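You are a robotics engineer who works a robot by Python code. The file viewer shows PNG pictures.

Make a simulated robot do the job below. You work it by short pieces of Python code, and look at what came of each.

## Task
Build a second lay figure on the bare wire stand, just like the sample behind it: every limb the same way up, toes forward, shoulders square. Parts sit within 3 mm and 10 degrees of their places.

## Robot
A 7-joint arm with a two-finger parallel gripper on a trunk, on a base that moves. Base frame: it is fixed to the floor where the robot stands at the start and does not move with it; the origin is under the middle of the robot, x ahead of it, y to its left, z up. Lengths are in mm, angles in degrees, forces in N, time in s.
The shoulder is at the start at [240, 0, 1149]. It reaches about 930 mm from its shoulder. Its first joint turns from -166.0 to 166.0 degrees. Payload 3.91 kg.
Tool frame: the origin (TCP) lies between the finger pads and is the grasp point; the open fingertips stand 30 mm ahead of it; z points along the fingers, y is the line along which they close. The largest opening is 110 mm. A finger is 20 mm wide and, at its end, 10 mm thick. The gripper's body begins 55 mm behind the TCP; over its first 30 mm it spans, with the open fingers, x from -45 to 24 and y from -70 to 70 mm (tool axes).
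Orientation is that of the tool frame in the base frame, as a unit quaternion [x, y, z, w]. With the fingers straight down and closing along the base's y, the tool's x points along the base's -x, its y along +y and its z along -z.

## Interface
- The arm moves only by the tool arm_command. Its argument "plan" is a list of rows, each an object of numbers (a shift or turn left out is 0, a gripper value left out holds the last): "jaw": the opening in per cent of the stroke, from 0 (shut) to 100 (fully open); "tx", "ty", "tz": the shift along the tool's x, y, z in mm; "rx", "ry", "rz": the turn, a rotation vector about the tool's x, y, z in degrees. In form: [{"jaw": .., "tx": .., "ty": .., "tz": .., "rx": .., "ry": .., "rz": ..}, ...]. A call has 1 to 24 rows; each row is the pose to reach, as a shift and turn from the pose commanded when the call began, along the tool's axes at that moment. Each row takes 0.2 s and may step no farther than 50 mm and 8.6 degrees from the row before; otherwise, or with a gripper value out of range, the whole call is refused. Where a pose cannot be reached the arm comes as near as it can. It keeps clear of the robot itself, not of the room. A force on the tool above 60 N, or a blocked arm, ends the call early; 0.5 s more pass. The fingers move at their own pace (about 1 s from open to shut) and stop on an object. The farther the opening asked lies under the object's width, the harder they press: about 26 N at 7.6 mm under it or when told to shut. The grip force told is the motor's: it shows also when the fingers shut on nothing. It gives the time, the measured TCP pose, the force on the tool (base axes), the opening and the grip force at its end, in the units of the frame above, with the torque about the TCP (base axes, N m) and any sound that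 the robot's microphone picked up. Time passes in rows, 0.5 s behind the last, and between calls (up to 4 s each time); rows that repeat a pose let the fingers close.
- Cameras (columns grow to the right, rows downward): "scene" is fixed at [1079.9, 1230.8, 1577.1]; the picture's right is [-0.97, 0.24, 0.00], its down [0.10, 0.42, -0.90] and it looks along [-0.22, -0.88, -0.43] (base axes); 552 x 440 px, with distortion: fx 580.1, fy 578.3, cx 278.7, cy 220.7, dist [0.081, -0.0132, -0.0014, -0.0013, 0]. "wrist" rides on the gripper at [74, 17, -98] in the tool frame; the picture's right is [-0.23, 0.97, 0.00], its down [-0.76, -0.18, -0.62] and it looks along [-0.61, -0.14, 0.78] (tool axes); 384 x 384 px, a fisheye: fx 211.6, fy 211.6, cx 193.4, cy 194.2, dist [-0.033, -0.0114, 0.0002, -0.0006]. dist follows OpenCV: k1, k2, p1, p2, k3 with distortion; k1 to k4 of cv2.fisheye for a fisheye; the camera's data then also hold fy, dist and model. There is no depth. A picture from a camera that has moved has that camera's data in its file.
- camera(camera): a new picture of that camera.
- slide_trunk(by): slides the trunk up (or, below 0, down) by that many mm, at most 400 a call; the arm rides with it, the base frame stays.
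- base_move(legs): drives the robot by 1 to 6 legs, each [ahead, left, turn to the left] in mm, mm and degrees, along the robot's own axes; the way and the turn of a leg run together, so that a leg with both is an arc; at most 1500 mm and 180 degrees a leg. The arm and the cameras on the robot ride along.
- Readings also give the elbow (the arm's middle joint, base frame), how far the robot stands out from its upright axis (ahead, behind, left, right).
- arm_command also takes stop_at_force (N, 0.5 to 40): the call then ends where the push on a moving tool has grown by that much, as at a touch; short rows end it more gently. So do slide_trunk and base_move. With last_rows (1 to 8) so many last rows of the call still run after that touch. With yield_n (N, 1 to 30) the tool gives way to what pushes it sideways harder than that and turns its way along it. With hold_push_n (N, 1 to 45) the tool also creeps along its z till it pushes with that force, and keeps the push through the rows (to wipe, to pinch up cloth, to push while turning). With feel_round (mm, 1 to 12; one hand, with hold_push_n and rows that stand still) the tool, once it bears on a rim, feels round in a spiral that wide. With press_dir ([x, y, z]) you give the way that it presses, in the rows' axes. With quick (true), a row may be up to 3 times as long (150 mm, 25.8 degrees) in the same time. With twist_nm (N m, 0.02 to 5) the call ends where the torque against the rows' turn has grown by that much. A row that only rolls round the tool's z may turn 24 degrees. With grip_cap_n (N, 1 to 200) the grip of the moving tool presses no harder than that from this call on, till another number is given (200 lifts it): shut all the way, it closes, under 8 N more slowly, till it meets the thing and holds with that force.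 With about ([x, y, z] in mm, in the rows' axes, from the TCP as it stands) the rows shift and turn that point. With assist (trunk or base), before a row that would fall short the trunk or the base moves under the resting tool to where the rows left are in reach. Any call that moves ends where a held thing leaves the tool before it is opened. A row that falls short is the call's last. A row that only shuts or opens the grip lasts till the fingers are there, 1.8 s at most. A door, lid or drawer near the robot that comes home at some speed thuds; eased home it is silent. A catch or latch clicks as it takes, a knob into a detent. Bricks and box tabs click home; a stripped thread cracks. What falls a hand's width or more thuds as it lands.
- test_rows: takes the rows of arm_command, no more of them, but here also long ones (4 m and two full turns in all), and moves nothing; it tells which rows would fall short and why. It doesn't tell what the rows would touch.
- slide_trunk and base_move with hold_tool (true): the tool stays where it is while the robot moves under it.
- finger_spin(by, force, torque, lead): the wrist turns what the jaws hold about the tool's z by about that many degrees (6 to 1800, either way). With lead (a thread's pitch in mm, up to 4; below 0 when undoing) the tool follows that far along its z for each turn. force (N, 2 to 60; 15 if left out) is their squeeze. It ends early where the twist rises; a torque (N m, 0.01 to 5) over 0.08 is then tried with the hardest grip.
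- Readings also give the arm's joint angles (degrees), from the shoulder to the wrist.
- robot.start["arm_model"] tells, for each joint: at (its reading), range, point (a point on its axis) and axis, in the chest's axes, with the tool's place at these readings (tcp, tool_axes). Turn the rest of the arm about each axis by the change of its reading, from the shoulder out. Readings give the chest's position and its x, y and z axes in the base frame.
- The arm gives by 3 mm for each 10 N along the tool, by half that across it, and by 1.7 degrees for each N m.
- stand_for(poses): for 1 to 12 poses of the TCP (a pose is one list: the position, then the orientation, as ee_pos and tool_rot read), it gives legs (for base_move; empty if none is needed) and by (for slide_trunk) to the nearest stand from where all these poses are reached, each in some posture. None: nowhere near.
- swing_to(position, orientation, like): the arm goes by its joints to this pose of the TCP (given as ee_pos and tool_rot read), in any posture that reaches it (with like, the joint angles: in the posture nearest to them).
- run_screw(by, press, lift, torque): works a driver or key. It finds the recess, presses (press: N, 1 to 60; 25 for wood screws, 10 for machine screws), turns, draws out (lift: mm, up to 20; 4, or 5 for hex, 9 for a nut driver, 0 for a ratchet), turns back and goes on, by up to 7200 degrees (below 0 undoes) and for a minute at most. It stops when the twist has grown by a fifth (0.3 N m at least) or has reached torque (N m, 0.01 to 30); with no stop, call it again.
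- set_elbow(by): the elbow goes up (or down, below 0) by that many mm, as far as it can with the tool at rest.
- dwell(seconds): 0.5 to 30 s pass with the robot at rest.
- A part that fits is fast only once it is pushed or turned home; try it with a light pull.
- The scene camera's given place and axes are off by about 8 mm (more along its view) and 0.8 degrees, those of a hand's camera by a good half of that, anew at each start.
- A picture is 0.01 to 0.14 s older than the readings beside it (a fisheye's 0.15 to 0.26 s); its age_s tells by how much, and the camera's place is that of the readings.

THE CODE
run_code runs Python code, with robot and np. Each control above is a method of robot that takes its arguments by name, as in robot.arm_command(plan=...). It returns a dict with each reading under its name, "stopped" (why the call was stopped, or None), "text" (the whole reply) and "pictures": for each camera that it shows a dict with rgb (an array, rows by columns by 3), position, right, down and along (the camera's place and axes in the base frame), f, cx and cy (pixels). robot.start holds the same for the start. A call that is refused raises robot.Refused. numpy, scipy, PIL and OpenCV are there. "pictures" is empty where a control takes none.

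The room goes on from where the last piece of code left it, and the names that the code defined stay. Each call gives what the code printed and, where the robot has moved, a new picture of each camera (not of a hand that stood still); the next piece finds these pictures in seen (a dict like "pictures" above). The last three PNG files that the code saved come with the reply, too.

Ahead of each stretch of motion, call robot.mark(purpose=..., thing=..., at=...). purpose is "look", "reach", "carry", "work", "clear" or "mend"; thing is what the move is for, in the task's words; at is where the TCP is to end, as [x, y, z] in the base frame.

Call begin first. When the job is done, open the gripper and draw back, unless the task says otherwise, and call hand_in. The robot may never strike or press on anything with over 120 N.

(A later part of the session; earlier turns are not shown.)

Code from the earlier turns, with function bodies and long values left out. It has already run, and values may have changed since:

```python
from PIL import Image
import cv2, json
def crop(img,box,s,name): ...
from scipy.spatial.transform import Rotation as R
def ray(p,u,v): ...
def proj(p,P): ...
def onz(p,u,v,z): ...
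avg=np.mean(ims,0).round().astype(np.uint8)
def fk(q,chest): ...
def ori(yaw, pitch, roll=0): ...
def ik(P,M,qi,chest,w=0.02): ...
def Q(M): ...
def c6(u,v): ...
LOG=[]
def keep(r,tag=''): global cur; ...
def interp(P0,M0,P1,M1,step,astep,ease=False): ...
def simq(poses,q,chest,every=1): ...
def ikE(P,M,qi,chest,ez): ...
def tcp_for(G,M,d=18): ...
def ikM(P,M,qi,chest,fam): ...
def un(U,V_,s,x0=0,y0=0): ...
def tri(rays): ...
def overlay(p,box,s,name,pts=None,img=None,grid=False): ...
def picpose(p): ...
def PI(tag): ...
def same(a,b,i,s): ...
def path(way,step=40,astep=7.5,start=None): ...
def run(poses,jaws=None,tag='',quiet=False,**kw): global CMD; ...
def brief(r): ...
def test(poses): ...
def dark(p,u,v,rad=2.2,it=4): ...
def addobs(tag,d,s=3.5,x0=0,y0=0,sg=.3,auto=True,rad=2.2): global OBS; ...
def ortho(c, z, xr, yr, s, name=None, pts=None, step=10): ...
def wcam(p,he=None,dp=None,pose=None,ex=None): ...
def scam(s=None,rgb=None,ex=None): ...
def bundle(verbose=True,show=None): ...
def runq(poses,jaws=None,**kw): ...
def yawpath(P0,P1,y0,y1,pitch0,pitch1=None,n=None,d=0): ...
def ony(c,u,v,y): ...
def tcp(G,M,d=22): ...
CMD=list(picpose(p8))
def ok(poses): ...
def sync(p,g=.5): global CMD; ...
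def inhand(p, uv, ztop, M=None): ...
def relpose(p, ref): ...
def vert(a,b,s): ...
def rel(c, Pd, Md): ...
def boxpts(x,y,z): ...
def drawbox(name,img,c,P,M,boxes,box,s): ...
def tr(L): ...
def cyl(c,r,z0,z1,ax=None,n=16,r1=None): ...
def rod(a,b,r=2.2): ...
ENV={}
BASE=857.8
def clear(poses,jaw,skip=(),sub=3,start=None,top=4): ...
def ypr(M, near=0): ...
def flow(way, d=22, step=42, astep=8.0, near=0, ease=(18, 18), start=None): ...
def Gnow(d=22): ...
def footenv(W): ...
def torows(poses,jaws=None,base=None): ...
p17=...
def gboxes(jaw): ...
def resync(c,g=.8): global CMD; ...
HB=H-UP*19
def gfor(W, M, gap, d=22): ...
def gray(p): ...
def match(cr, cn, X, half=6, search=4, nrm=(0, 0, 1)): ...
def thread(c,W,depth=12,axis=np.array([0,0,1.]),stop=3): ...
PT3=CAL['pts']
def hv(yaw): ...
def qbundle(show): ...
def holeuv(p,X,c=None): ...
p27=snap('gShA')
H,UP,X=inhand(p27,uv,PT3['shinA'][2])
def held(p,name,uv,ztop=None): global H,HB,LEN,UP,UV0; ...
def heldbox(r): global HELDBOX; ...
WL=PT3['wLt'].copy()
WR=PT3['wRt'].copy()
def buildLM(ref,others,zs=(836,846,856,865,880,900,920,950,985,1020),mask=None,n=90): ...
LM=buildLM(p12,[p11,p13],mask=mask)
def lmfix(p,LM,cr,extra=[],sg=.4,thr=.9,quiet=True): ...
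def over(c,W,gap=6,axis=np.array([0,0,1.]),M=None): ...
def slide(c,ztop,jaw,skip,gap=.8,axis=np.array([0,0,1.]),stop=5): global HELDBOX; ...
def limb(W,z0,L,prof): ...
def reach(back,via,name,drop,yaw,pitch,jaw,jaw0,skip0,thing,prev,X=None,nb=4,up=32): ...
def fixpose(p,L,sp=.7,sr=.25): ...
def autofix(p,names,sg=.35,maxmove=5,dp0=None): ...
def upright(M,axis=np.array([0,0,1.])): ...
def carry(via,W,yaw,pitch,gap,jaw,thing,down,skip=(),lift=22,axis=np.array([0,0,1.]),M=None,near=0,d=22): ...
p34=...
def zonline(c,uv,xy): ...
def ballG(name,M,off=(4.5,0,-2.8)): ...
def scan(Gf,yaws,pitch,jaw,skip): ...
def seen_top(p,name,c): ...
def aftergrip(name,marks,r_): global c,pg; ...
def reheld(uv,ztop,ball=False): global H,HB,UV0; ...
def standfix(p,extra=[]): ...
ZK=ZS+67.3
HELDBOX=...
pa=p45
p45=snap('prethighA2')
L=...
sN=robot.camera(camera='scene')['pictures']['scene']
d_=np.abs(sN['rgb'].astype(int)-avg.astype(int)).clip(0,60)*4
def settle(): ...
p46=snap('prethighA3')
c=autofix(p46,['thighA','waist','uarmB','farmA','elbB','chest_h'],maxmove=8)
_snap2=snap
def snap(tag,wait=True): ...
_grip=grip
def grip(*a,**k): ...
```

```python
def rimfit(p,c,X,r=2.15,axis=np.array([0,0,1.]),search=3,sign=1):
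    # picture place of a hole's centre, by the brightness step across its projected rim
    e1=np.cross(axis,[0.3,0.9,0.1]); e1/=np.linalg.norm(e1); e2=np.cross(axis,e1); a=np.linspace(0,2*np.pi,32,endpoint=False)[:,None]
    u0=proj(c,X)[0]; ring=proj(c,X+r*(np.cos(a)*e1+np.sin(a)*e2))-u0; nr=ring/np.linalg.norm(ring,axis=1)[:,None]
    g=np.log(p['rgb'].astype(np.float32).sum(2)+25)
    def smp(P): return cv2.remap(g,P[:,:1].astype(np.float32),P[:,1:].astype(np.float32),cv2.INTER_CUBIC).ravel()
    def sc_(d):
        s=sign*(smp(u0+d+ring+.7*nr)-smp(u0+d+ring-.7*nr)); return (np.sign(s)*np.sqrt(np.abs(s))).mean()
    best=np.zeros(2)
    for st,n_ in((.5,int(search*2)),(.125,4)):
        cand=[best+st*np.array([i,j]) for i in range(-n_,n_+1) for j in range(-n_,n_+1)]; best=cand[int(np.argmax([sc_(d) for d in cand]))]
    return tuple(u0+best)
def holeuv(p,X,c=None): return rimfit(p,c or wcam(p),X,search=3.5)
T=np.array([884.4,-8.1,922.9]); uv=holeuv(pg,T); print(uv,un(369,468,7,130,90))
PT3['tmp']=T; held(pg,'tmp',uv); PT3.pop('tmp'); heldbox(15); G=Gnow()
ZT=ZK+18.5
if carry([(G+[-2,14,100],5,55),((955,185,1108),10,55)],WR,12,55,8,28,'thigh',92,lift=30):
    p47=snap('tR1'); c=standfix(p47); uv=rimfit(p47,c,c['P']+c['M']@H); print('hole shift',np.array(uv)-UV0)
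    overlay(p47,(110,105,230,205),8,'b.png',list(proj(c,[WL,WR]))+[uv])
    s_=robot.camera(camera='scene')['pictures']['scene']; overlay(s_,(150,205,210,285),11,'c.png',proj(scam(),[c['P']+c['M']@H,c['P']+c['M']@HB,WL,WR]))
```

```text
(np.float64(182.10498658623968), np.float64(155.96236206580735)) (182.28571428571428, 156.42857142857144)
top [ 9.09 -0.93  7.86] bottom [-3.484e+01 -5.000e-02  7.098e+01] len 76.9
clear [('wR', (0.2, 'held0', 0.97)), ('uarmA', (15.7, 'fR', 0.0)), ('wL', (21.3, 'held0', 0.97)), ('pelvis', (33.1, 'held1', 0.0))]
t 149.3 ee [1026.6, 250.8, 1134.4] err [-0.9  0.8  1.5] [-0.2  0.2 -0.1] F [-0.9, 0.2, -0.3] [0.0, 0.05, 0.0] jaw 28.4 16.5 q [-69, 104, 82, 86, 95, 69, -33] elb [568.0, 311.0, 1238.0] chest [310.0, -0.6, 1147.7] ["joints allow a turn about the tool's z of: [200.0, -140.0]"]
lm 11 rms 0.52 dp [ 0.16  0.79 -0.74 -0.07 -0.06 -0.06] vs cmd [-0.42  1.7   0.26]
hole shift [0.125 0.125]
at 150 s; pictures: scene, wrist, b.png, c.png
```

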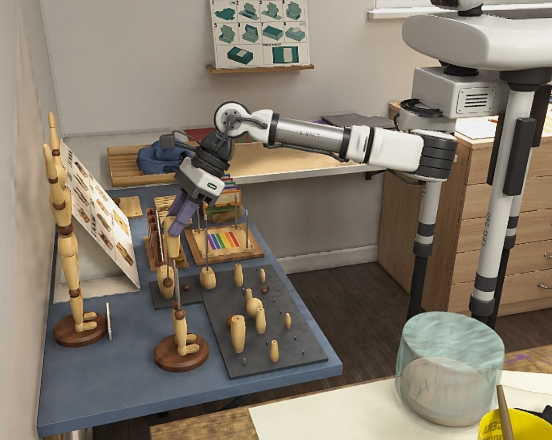

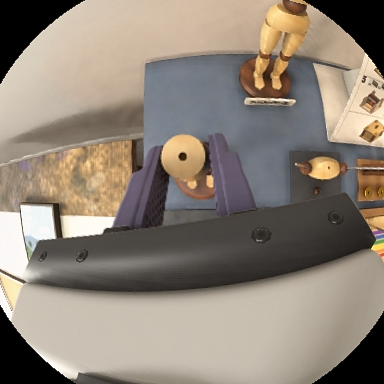

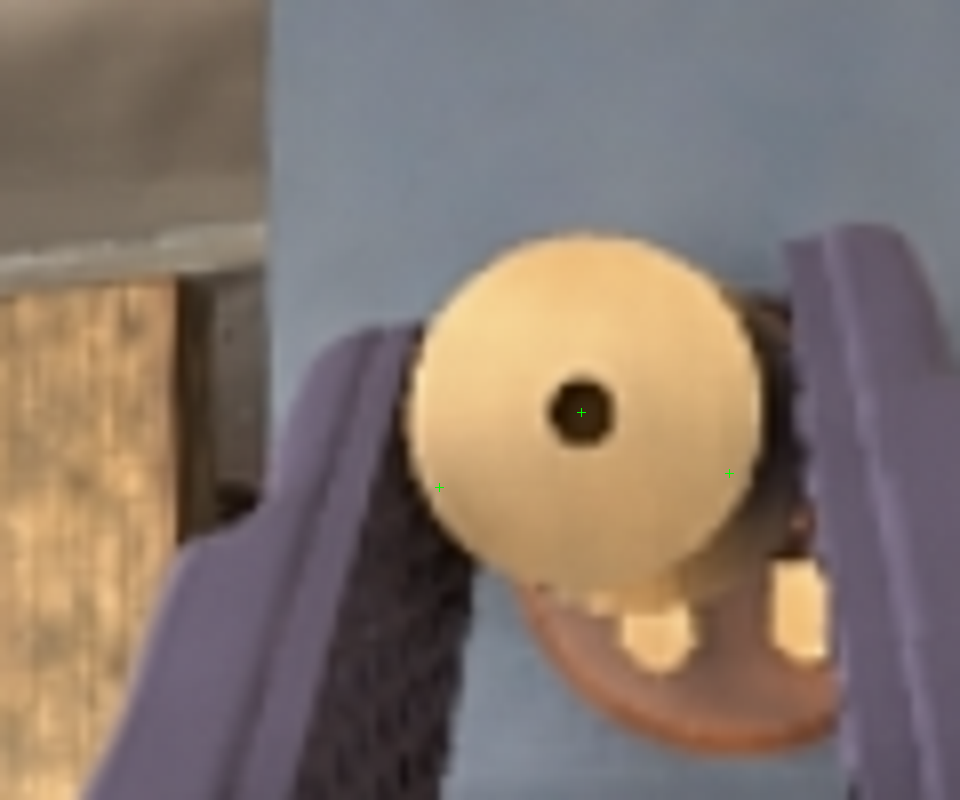

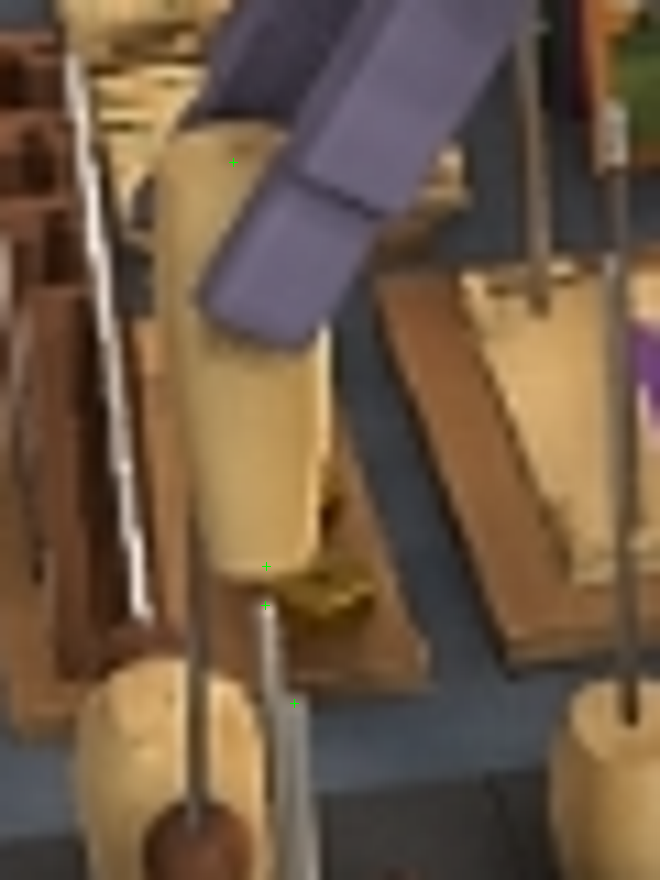

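```python
print('axis',(c['M']@(H-HB)/LEN).round(4))
r=thread(c,WR,12)
if not r['stopped']:
    p48=snap('tR2',wait=False); c=standfix(p48); print(c['P']+c['M']@HB,'hole shift',np.array(rimfit(p48,c,c['P']+c['M']@H))-UV0)
    r=slide(c,ZT,29,())
    p49=snap('tR3',wait=False); overlay(p49,(110,85,250,205),7,'b.png')
    s_=robot.camera(camera='scene')['pictures']['scene']; overlay(s_,(140,240,230,375),7,'c.png')
```

```text
axis [0.0019 0.0037 1.    ]
lateral [ 0.56 -1.37  0.  ] gap 8.2
STOPPED clock: 151.4
ee_pos: [1028.4, 248.9, 1125.7]
tool_rot: [0.95, 0.097, 0.295, -0.036]
wrist_force: [-0.2, -0.1, 0.2]
moment: [-0.01, 0.04, 0.0]
grip_width: 28.4
finger_force: 15.9
joint angles: [-68.8, 103.6, 82.7, 87.0, 95.9, 68.7, -33.9]
elbow: [568.7, 310.2, 1238.0]
joints allow a turn about the tool's z of: [200.0, -140.0]
trunk travel left (down, up): [-663.0, 19.0]
robot x, y, heading: [171.4, -1.3, -0.1]
stands out: [887.0, 340.0, 380.0, 340.0]
chest position: [309.9, -0.6, 1147.7]
chest axes: [[1.0, 0.0, 0.0001], [0.0, 1.0, 0.0], [-0.0001, 0.0, 1.0]]
stopped in row 6: the force on the tool changed by as much as was asked; the commanded pose now lies on the row's line, as far along as the tool got
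at 151 s; pictures: scene, wrist
```

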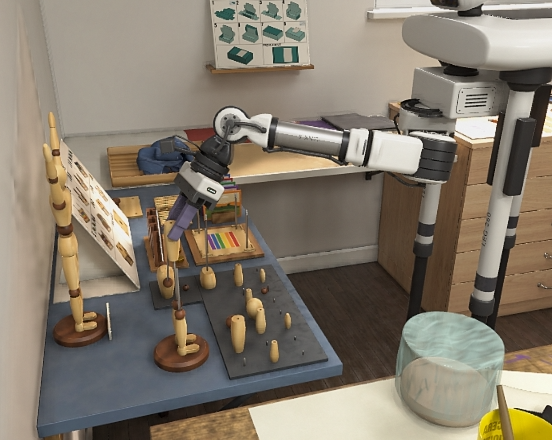

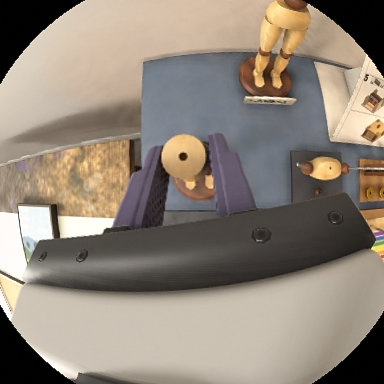

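```python
p48=snap('tR2'); c=standfix(p48); print('bottom-WR',c['P']+c['M']@HB-WR,'hole shift',np.array(rimfit(p48,c,c['P']+c['M']@H))-UV0)
def sceneavg(n=4):
    ims=[robot.camera(camera='scene')['pictures']['scene']['rgb'] for _ in range(n)]; return scam(rgb=np.mean(ims,0).round().astype(np.uint8))
s_=sceneavg(); overlay(s_,(160,238,190,272),28,'c.png',proj(s_,[c['P']+c['M']@HB,WL,WR]))
overlay(p48,(150,125,230,205),11,'b.png',list(proj(c,[np.r_[WL[:2],BASE+10]-33*hv(5),np.r_[WR[:2],BASE+10]-33*hv(3),c['P']+c['M']@HB])))
```

```text
lm 14 rms 0.45 dp [-0.55  0.51 -0.84  0.05  0.03 -0.09] vs cmd [ 0.19  1.05 -1.49]
bottom-WR [ 0.86299869 -0.25315377 -0.74083605] hole shift [0.625 0.125]
at 152 s; pictures: scene, wrist, c.png, b.png
```

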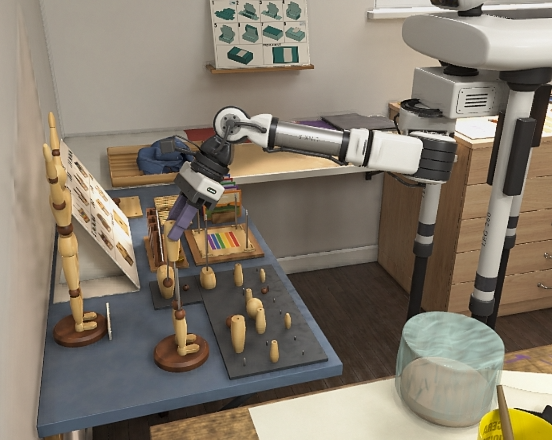

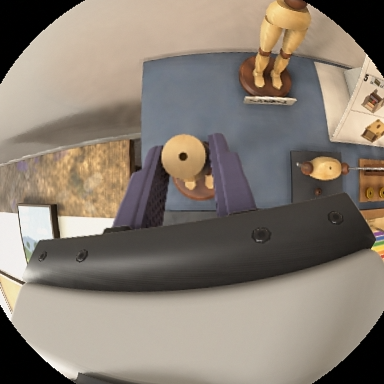

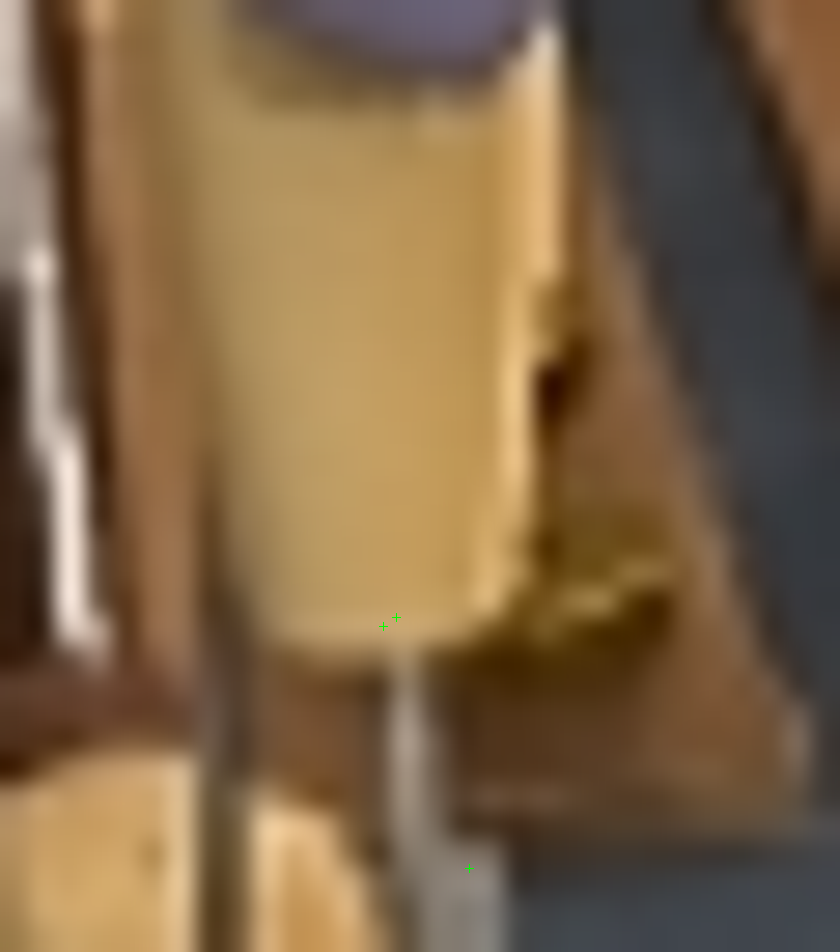

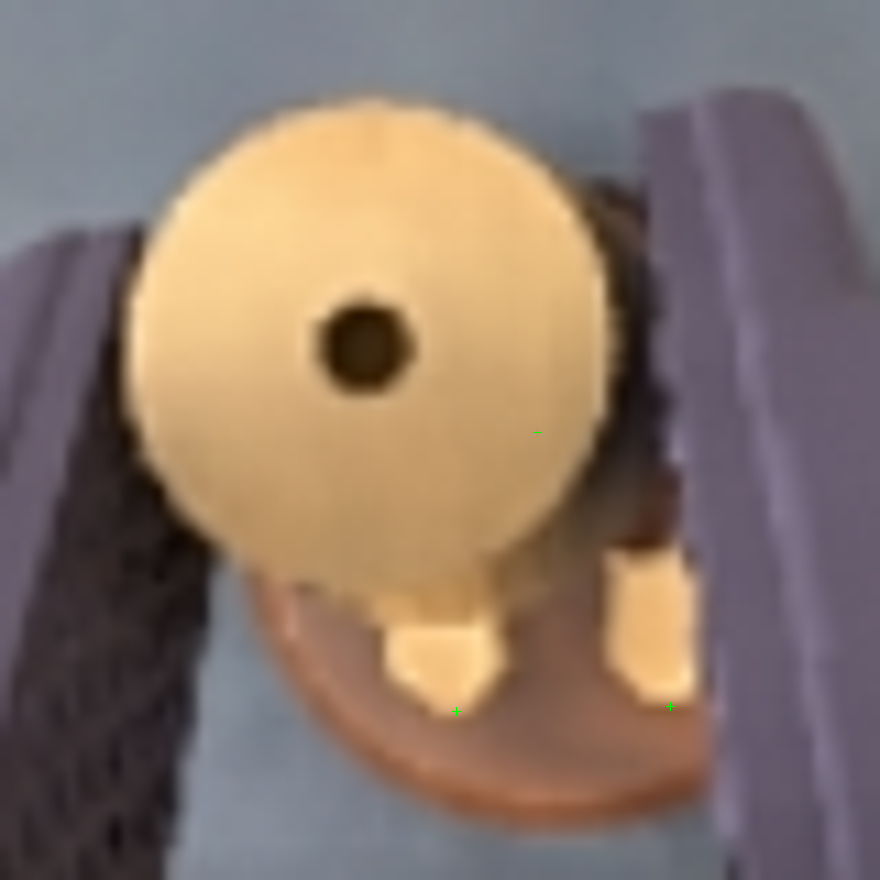

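```python
robot.mark(purpose='mend',thing='thigh',at=(CMD[0]+[-1.2,.8,-12]).tolist())
P0=CMD[0].copy()
r=run(path([(P0+[-.6,.4,2],CMD[1]),(P0+[-1.2,.8,1.5],CMD[1]),(P0+[-1.2,.8,-12],CMD[1],2)]),stop_at_force=3)
p48=snap('tR2b',wait=False); c=standfix(p48); print('bottom-WR',c['P']+c['M']@HB-WR,'hole shift',np.array(rimfit(p48,c,c['P']+c['M']@H))-UV0)
s_=sceneavg(); overlay(s_,(160,238,190,272),28,'c.png',proj(s_,[c['P']+c['M']@HB,WL,WR]))
```

```text
t 154.1 ee [1026.9, 251.0, 1112.3] err [-0.3  1.3 -1.4] [-0.2 -0.2 -0.1] F [0.0, 0.6, 0.6] [-0.02, 0.0, -0.01] jaw 28.4 16.5 q [-69, 103, 84, 88, 97, 68, -34] elb [568.0, 315.0, 1230.0] chest [310.0, -0.6, 1147.7] ["joints allow a turn about the tool's z of: [200.0, -140.0]"]
lm 14 rms 0.46 dp [-0.9   0.85  0.22  0.03 -0.03 -0.01] vs cmd [-0.05  1.16 -1.09]
bottom-WR [ -0.42690285   0.57107006 -12.32290618] hole shift [0.625 0.125]
at 154 s; pictures: scene, wrist, c.png
```

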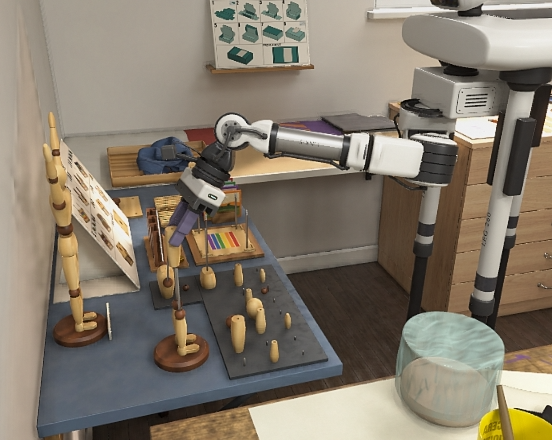

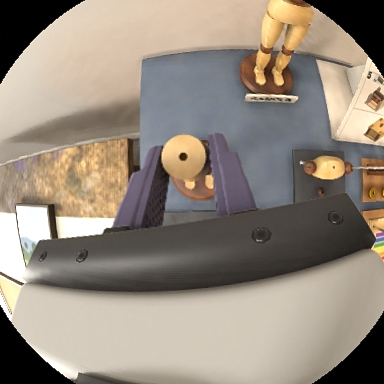

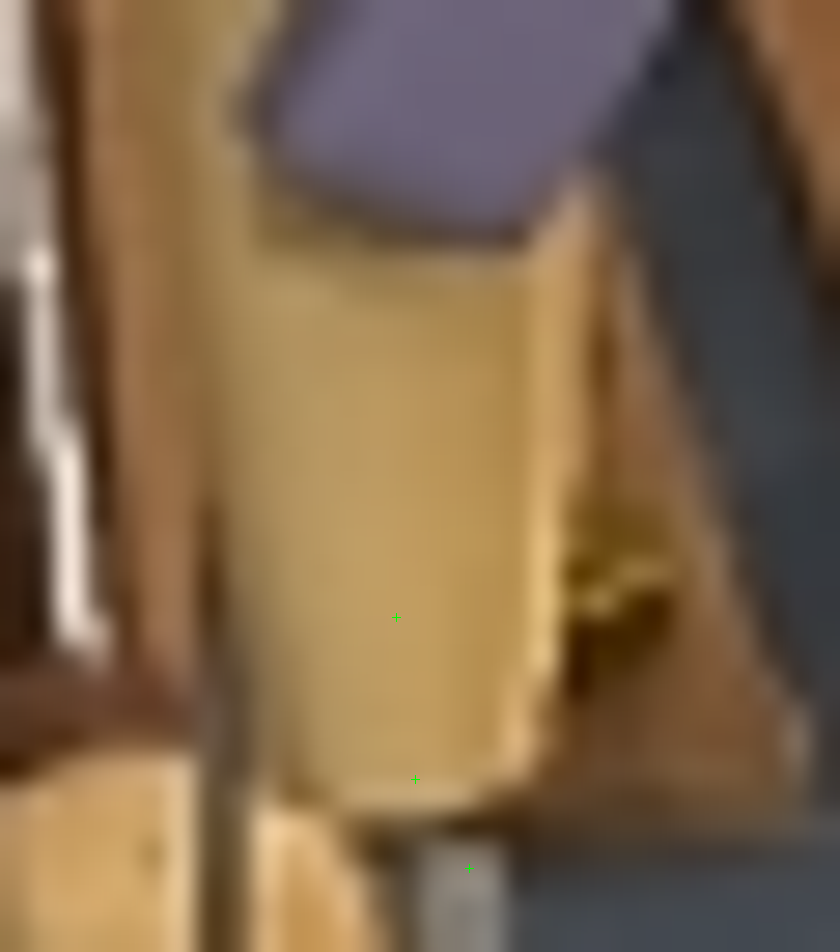

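```python
def slide(c,ztop,jaw,skip,gap=.8,axis=np.array([0,0,1.]),stop=5,lat=(0,0,0)):
    global HELDBOX
    HELDBOX={}; bot=c['P']+c['M']@HB; Pe=CMD[0]+axis*(ztop+gap-bot[2])/axis[2]+np.array(lat)
    ps=path([(Pe+axis*5,CMD[1],12),(Pe,CMD[1],2.5)]) if np.linalg.norm(Pe-CMD[0])>8 else path([(Pe,CMD[1],2.5)])
    if clear(ps,jaw,skip=skip)>0 and ok(ps): return run(ps,stop_at_force=stop)
print(c['P']+c['M']@H-WR)
robot.mark(purpose='carry',thing='thigh',at=(CMD[0]+[0,0,-71]).tolist())
r=slide(c,ZT,29,(),lat=(.2,-.5,0))
p49=snap('tR3',wait=False); overlay(p49,(110,85,250,205),7,'b.png')
s_=sceneavg(); overlay(s_,(140,240,230,375),7,'c.png')
for yw in (-52,-58,-64,-70):
    M=ori(yw,55); Gt=np.r_[WL[:2],ZT+61]; ENV['thighR']=limb(WR,ZT,77,[8,11.5,13.5,14.6,13]); clear([(tcp(Gt,M),M)],34,start=(tcp(Gt+[0,0,100],M),M))
```

```text
[-0.3571813   0.8595045  64.57716534]
clear [('wL', (4.7, 'gR', 0.9)), ('wR', (10.7, 'gR', 0.95)), ('kneeR', (51.0, 'fR', 0.95)), ('kneeL', (51.4, 'fR', 0.95))]
t 157.5 ee [1027.9, 250.6, 1042.2] err [ 0.5  1.4 -0.5] [-0.2 -0.2 -0.1] F [-0.3, -0.1, 0.5] [0.0, 0.03, -0.05] jaw 28.3 16.9 q [-70, 98, 89, 91, 103, 63, -38] elb [567.0, 324.0, 1194.0] chest [310.0, -0.6, 1147.7] ["joints allow a turn about the tool's z of: [210.0, -170.0]"]
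clear [('thighR', (3.4, 'fL', 0.67)), ('wL', (14.4, 'fL', 0.33)), ('wR', (14.5, 'fL', 0.67)), ('kneeL', (50.7, 'fR', 0.67))]
clear [('thighR', (5.3, 'fL', 0.67)), ('wL', (14.4, 'fL', 0.67)), ('wR', (16.5, 'fL', 0.67)), ('kneeL', (50.7, 'fR', 0.67))]
clear [('thighR', (7.2, 'fL', 0.67)), ('wL', (14.5, 'fL', 0.33)), ('wR', (18.4, 'fL', 0.67)), ('kneeL', (50.7, 'fR', 0.67))]
clear [('thighR', (8.9, 'fL', 0.67)), ('wL', (14.5, 'fL', 0.33)), ('wR', (20.3, 'fL', 0.67)), ('kneeL', (50.7, 'fR', 0.67))]
at 158 s; pictures: scene, wrist, b.png, c.png
```

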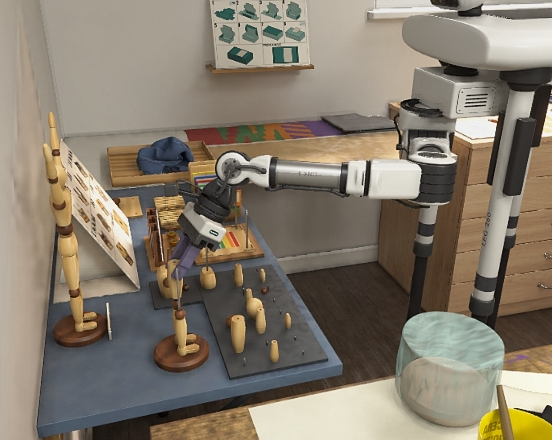

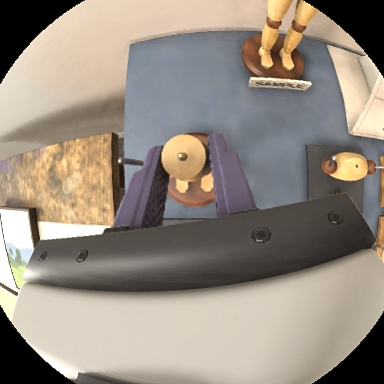

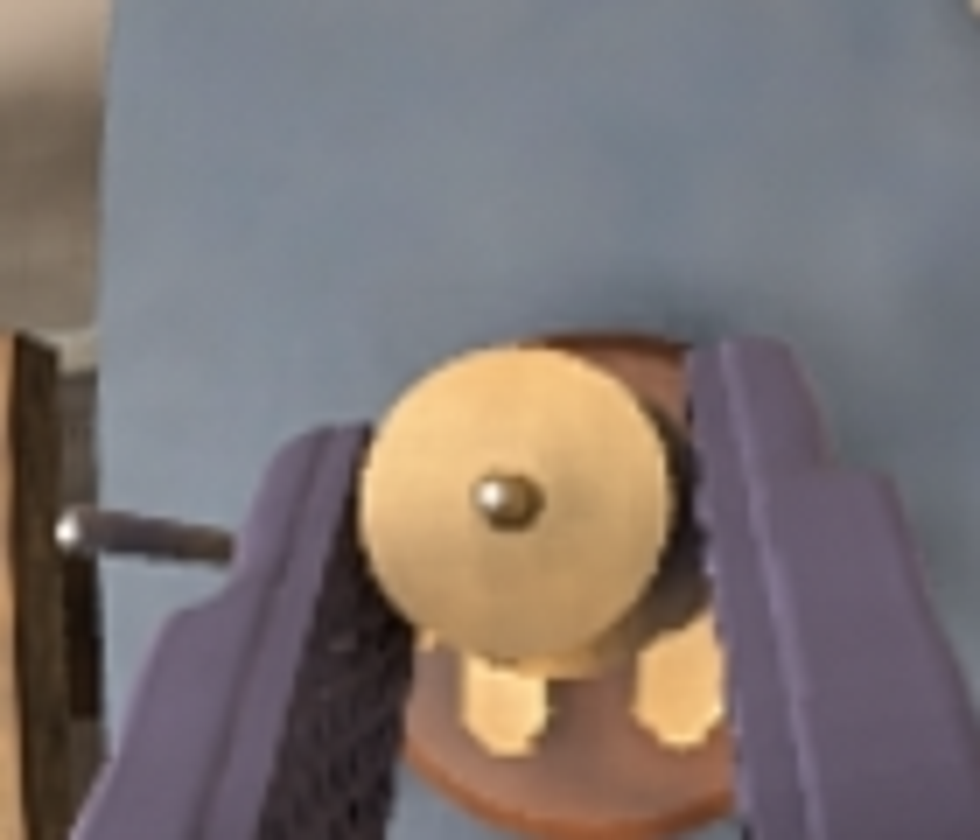

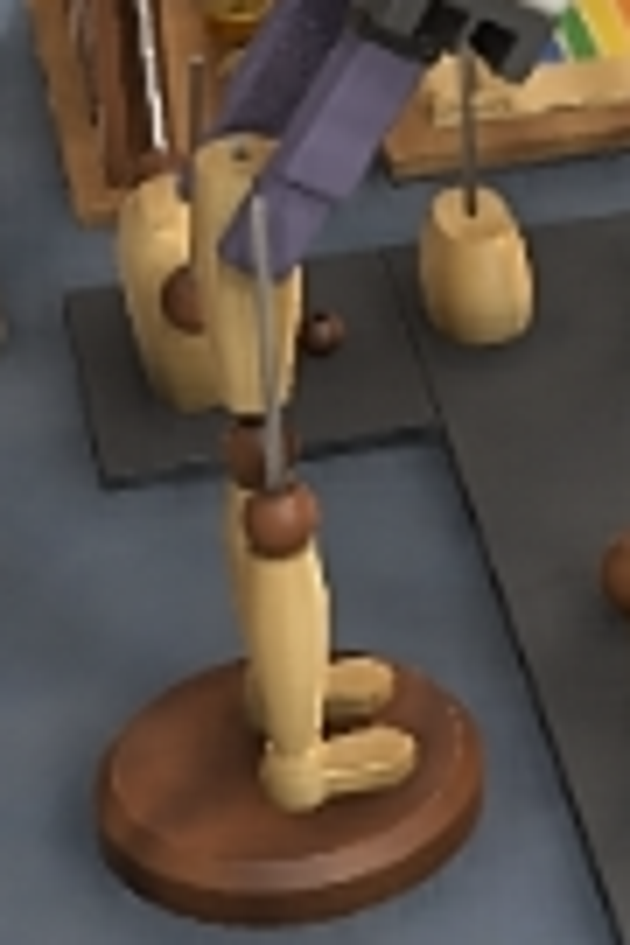

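```python
YC=-.45
G=Gnow(); y0=ypr(CMD[1])
p50=reach([(G-hv(y0[0])*8+[0,0,8],*y0),(G-hv(y0[0])*40+[0,0,12],*y0)],[((945,290,1000),-35,55)],'thighB',16,-58,55,40,33,('thighR',),'thigh','thigh')
c=autofix(p50,['waist','uarmB','farmA','elbA','thighB']); seen_top(p50,'thighB',c)
```

```text
clear [('wL', (7.5, 'gR', 0.0)), ('wR', (12.6, 'fR', 0.17)), ('kneeL', (54.6, 'fR', 0.0)), ('kneeR', (54.6, 'fR', 0.0))]
clear [('thighB', (4.8, 'fL', 0.96)), ('uarmB', (36.2, 'fL', 0.96)), ('thighR', (44.0, 'fL', 0.0)), ('wL', (47.9, 'fR', 0.0))]
t 161.2 ee [915.3, 312.8, 954.6] err [-0.3  0.  -2.3] [-0.2 -0.1  0. ] F [0.1, -0.6, 0.0] [0.0, -0.01, 0.0] jaw 40.0 0.2 q [-81, 80, 81, 78, 70, 80, 64] elb [499.0, 348.0, 1090.0] chest [309.9, -0.6, 1147.8] ["joints allow a turn about the tool's z of: [110.0, -270.0]"]
dp [-0.46  0.29 -0.63 -0.14 -0.    0.13] res [[0.2, 0.07], [-0.28, 0.16], [0.25, -0.02], [-0.21, -0.33], [0.08, 0.0]]
thighB seen [0. 0. 0.]
at 162 s; pictures: scene, wrist, a.png
```

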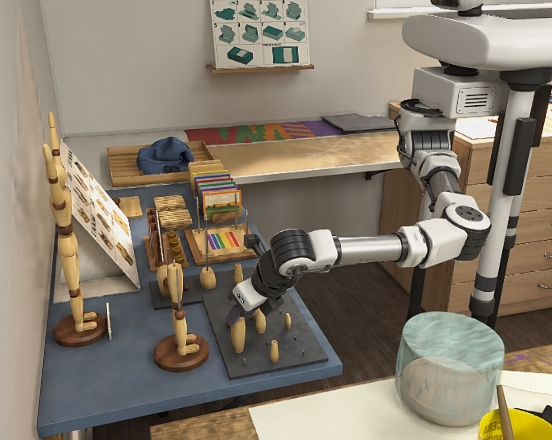

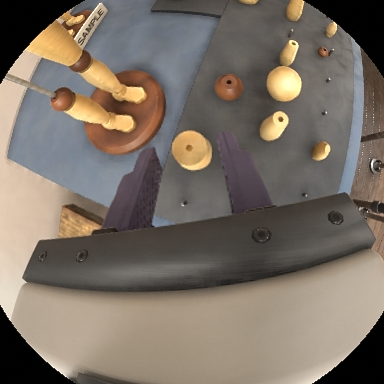

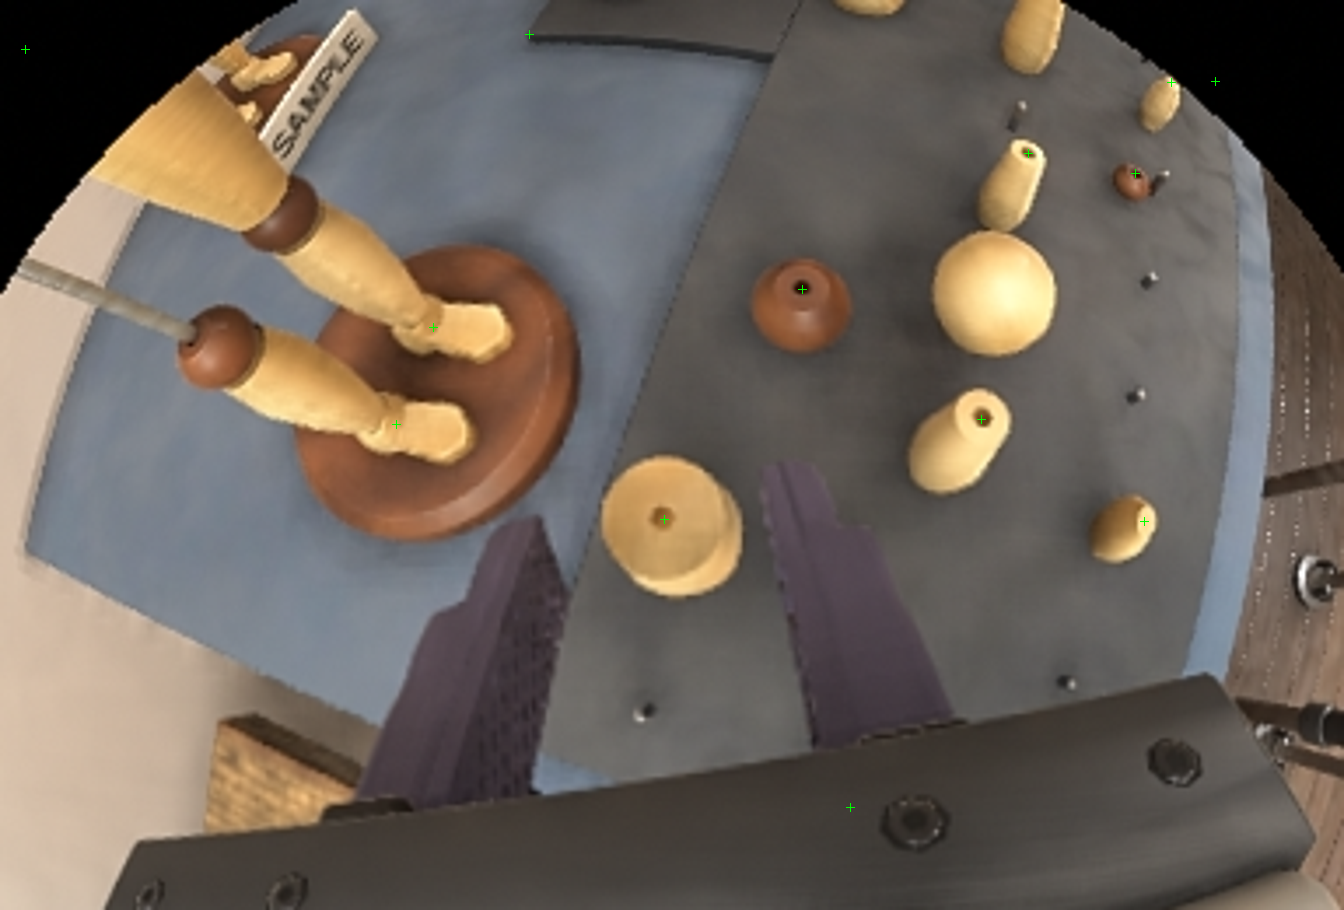

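```python
grip(c,PT3['thighB']-[0,0,16],-58,55)
aftergrip('thighB',['waist','farmA','uarmB','elbA'],15)
def bycentre(drop,w=.6):
    # the pads hold the axis at the centre plane; carry that on to the lower end
    global HB
    ye=H[1]+(YC-H[1])*LEN/drop; print('lower end y: pin',HB[1].round(2),'pads',round(ye,2)); HB=HB.copy(); HB[1]=w*ye+(1-w)*HB[1]
bycentre(17)
```

```text
t 164.0 ee [920.1, 305.5, 925.6] err [ 0.   0.1 -1.4] [ 0.1 -0.3  0. ] F [0.2, -0.4, -0.2] [-0.01, -0.03, -0.03] jaw 28.1 15.9 q [-80, 78, 83, 77, 72, 78, 65] elb [504.0, 345.0, 1080.0] chest [310.0, -0.6, 1147.7] ['mean force: [-0.16, -0.24, -0.06]', "joints allow a turn about the tool's z of: [100.0, -270.0]"]
dp [-0.39  0.68 -0.51 -0.15  0.02  0.16] res [[0.17, 0.21], [0.37, -0.02], [-0.21, 0.07], [-0.27, -0.38]]
top moved [0.87 0.7  0.  ]
top [ 8.81 -0.81  9.1 ] bottom [-3.510e+01  5.000e-02  7.219e+01] len 76.9
resync [ 0.1   0.75 -1.73] [-0.12 -0.2   0.14]
lowest corner [924.5 299.2 896.1]
lower end y: pin 0.05 pads 0.83
at 164 s; pictures: scene, wrist, a.png
```

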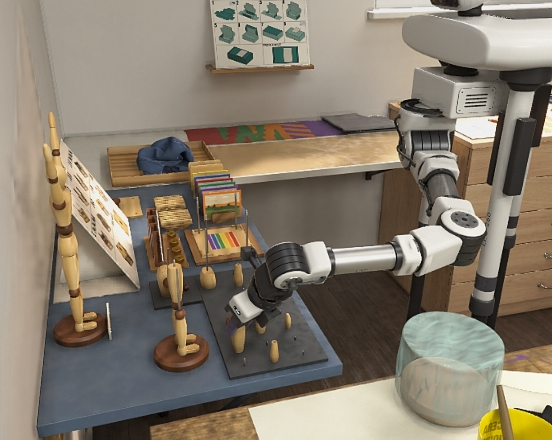

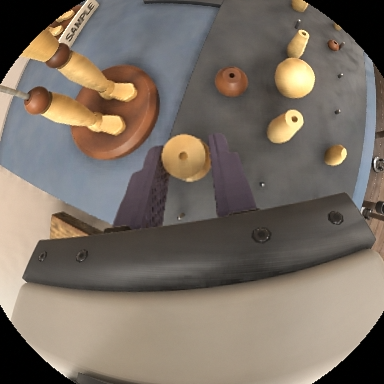

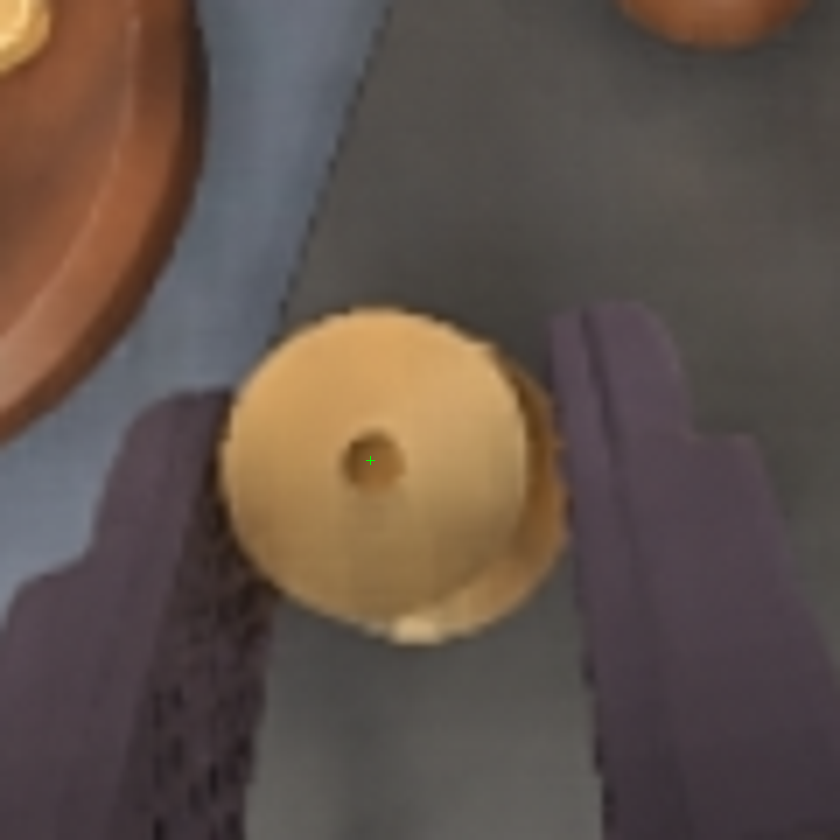

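```python
G=Gnow()
if carry([(G+[4,8,110],-58,55),((985,320,1115),-58,55)],WL,-58,55,8.5,28,'thigh',92,lift=30):
    p51=snap('tL1'); c=standfix(p51); uv=rimfit(p51,c,c['P']+c['M']@H); print('hole shift',np.array(uv)-UV0,'bottom-WL',c['P']+c['M']@HB-WL)
    overlay(p51,(0,0,384,260),3.5,'b.png',list(proj(c,list(PT3.values())+LM))+[uv])
    s_=sceneavg(); overlay(s_,(160,240,190,280),24,'c.png',proj(s_,[c['P']+c['M']@HB,WL,WR]))
```

```text
clear [('wL', (0.8, 'held0', 0.97)), ('thighR', (19.0, 'held0', 0.97)), ('wR', (19.4, 'held0', 0.97)), ('pins', (28.2, 'held0', 0.0))]
t 166.5 ee [1029.6, 300.6, 1134.1] err [-0.1  1.5 -0.4] [-0.1 -0.2 -0. ] F [-0.6, 0.7, -0.6] [-0.02, -0.02, 0.03] jaw 28.1 15.6 q [-56, 98, 74, 41, 64, 93, 68] elb [638.0, 274.0, 1203.0] chest [310.0, -0.6, 1147.8] ["joints allow a turn about the tool's z of: [100.0, -250.0]"]
lm 20 rms 0.42 dp [-1.04 -0.55 -1.16  0.03 -0.02  0.03] vs cmd [-1.32 -0.1  -0.57]
hole shift [0.25 0.5 ] bottom-WL [-1.03559009 -0.24720859  7.97215872]
at 167 s; pictures: scene, wrist, b.png, c.png
```

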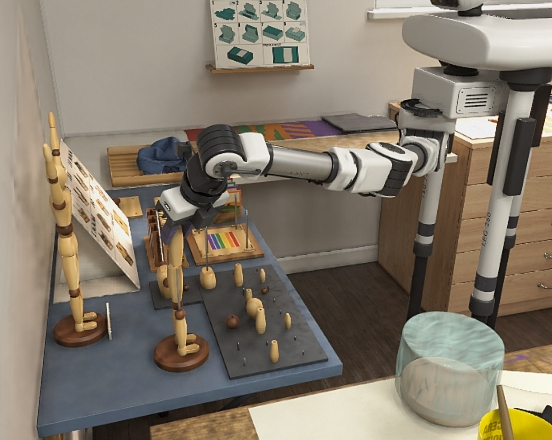

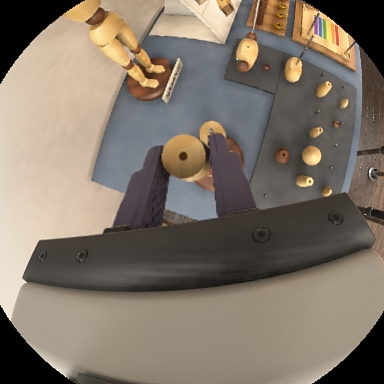

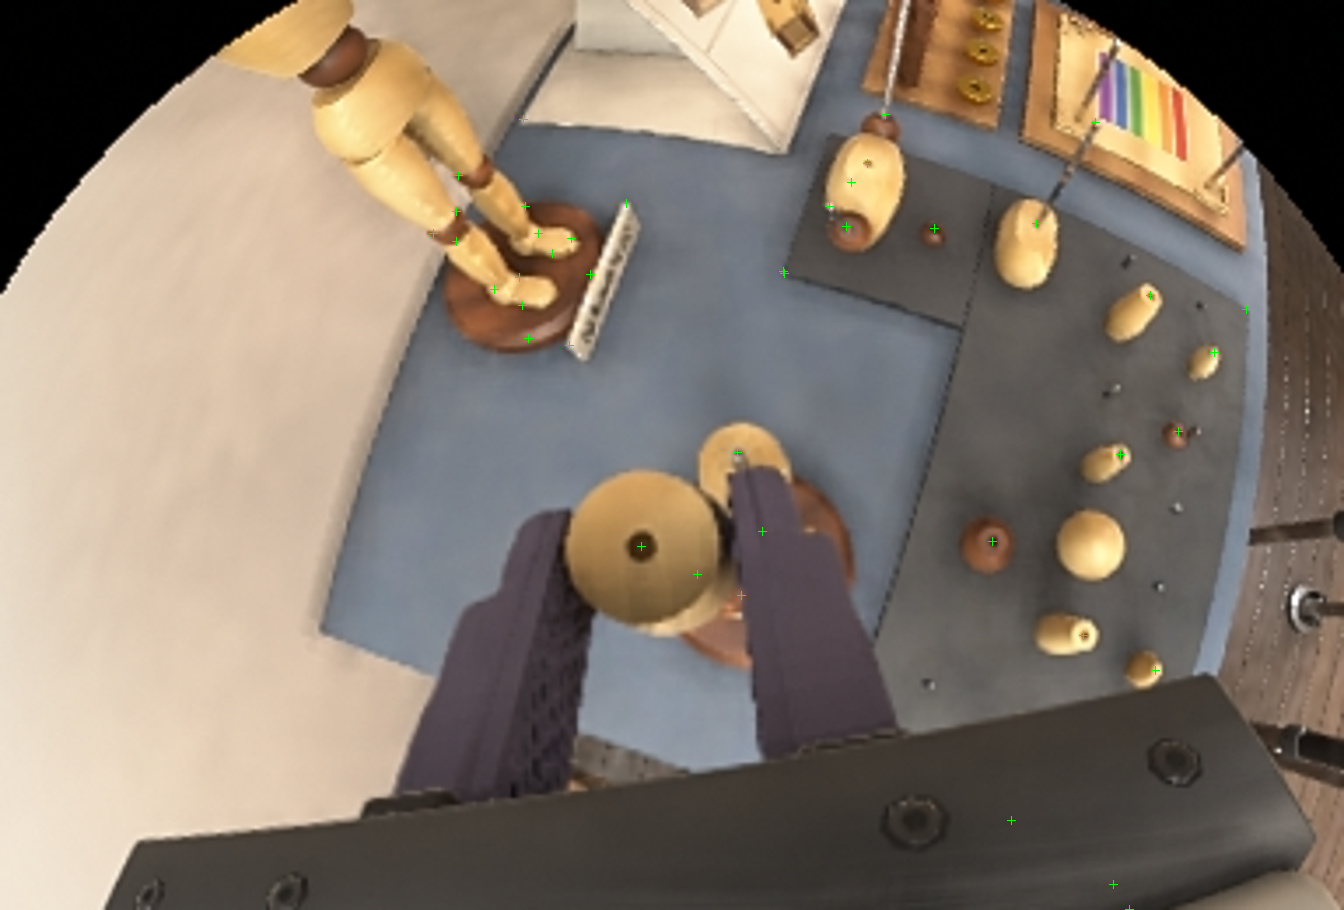

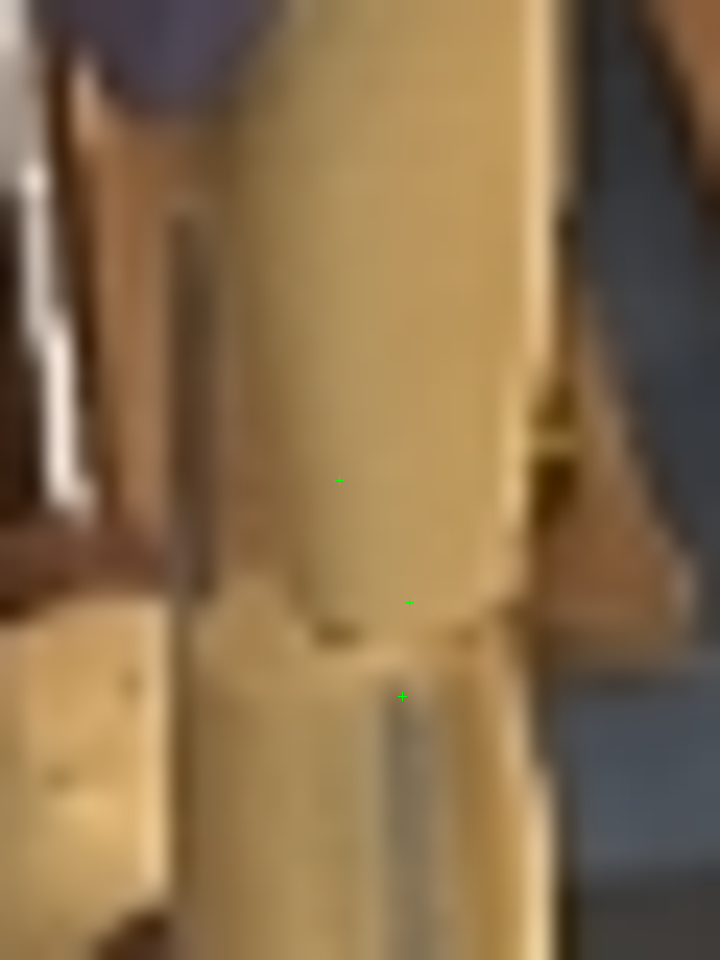

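```python
HB=HB+c['M'].T@np.array([.4,0,0])
r=thread(c,WL,12)
if not r['stopped']:
    p52=snap('tL2',wait=False); c=standfix(p52); print(c['P']+c['M']@HB-WL,c['P']+c['M']@H-WL)
    r=slide(c,ZT,29,())
    p53=snap('tL3',wait=False); overlay(p53,(130,85,270,205),7,'b.png')
    s_=sceneavg(); overlay(s_,(140,240,230,375),7,'c.png')
```

```text
lateral [0.64 0.25 0.  ] gap 8.0
t 168.9 ee [1029.4, 298.8, 1113.8] err [-0.9 -0.5 -0.8] [-0.1 -0.2 -0. ] F [-0.2, 0.3, 0.0] [-0.02, -0.05, 0.02] jaw 28.1 15.1 q [-57, 96, 74, 43, 65, 91, 67] elb [633.0, 282.0, 1195.0] chest [310.0, -0.6, 1147.7] ["joints allow a turn about the tool's z of: [100.0, -250.0]"]
lm 21 rms 0.41 dp [-0.99 -0.38  0.61  0.07 -0.11  0.08] vs cmd [-1.6  -0.95  0.07]
[ -0.11816467  -0.81656009 -11.34616914] [-0.94933405 -0.70245653 65.52252495]
clear [('thighR', (4.7, 'fL', 0.9)), ('wL', (11.7, 'fL', 0.95)), ('wR', (16.2, 'fL', 0.6)), ('kneeL', (50.7, 'fL', 0.95))]
t 172.4 ee [1030.7, 299.2, 1042.5] err [ 0.4 -0.1 -0.1] [-0.1 -0.1 -0. ] F [0.0, -0.4, -0.6] [0.03, 0.02, 0.0] jaw 28.1 15.7 q [-59, 90, 76, 48, 67, 86, 68] elb [627.0, 292.0, 1152.0] chest [310.0, -0.6, 1147.7] ["joints allow a turn about the tool's z of: [100.0, -250.0]"]
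at 172 s; pictures: scene, wrist, b.png, c.png
```

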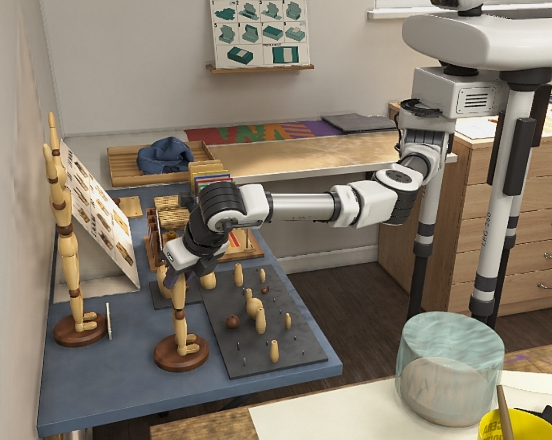

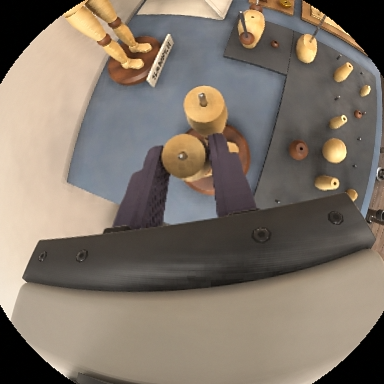

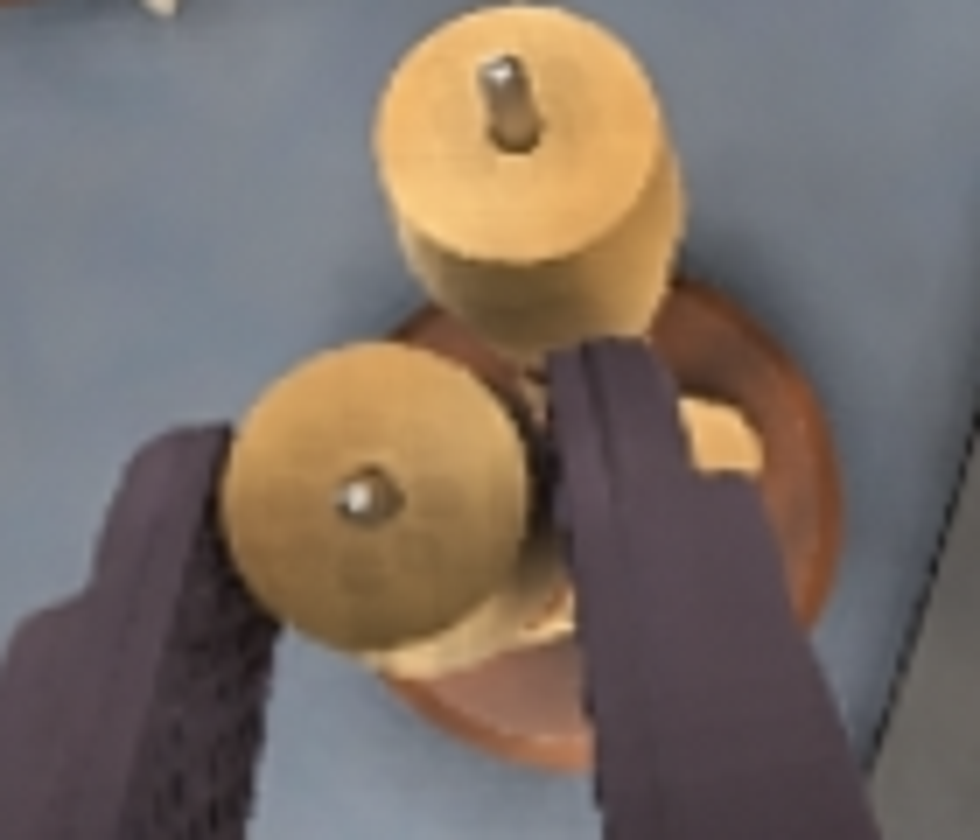

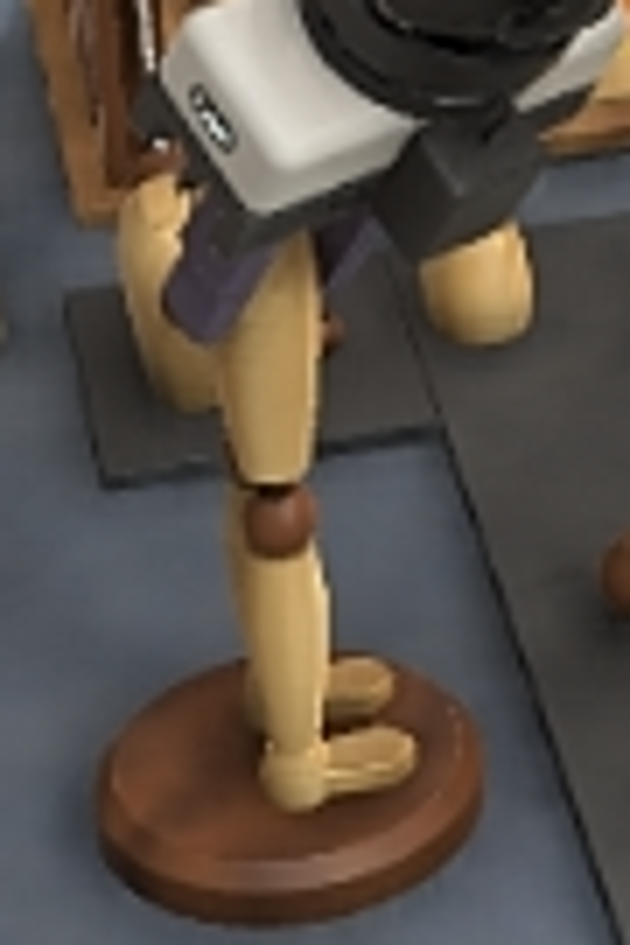

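```python
c53=standfix(p53,[(WR,un(500,74,7,130,85),.3)])
print('right thigh top',zonline(c53,un(514,130,7,130,85),WR[:2]))
pA=PI('gthighA'); 
I1=ortho(wcam(pA),883.4,(915,995),(-25,65),7); I2=ortho(wcam(p46),883.4,(915,995),(-25,65),7); I3=ortho(wcam(p27),883.4,(915,995),(-25,65),7); I4=ortho(wcam(p17),883.4,(915,995),(-25,65),7)
I=Image.new('RGB',(1260,1120)); [I.paste(a,(630*(i%2),560*(i//2))) for i,a in enumerate((I1,I2,I3,I4))]; I.save('a.png')
overlay(p34,(75,0,185,115),8,'b.png')
```

```text
lm 20 rms 0.37 dp [-0.68 -0.57  0.5   0.02  0.01 -0.01] vs cmd [-0.2  -0.73  0.41]
right thigh top (np.float64(1033.5), np.float64(0.3))
at 172 s; pictures: a.png, b.png
```

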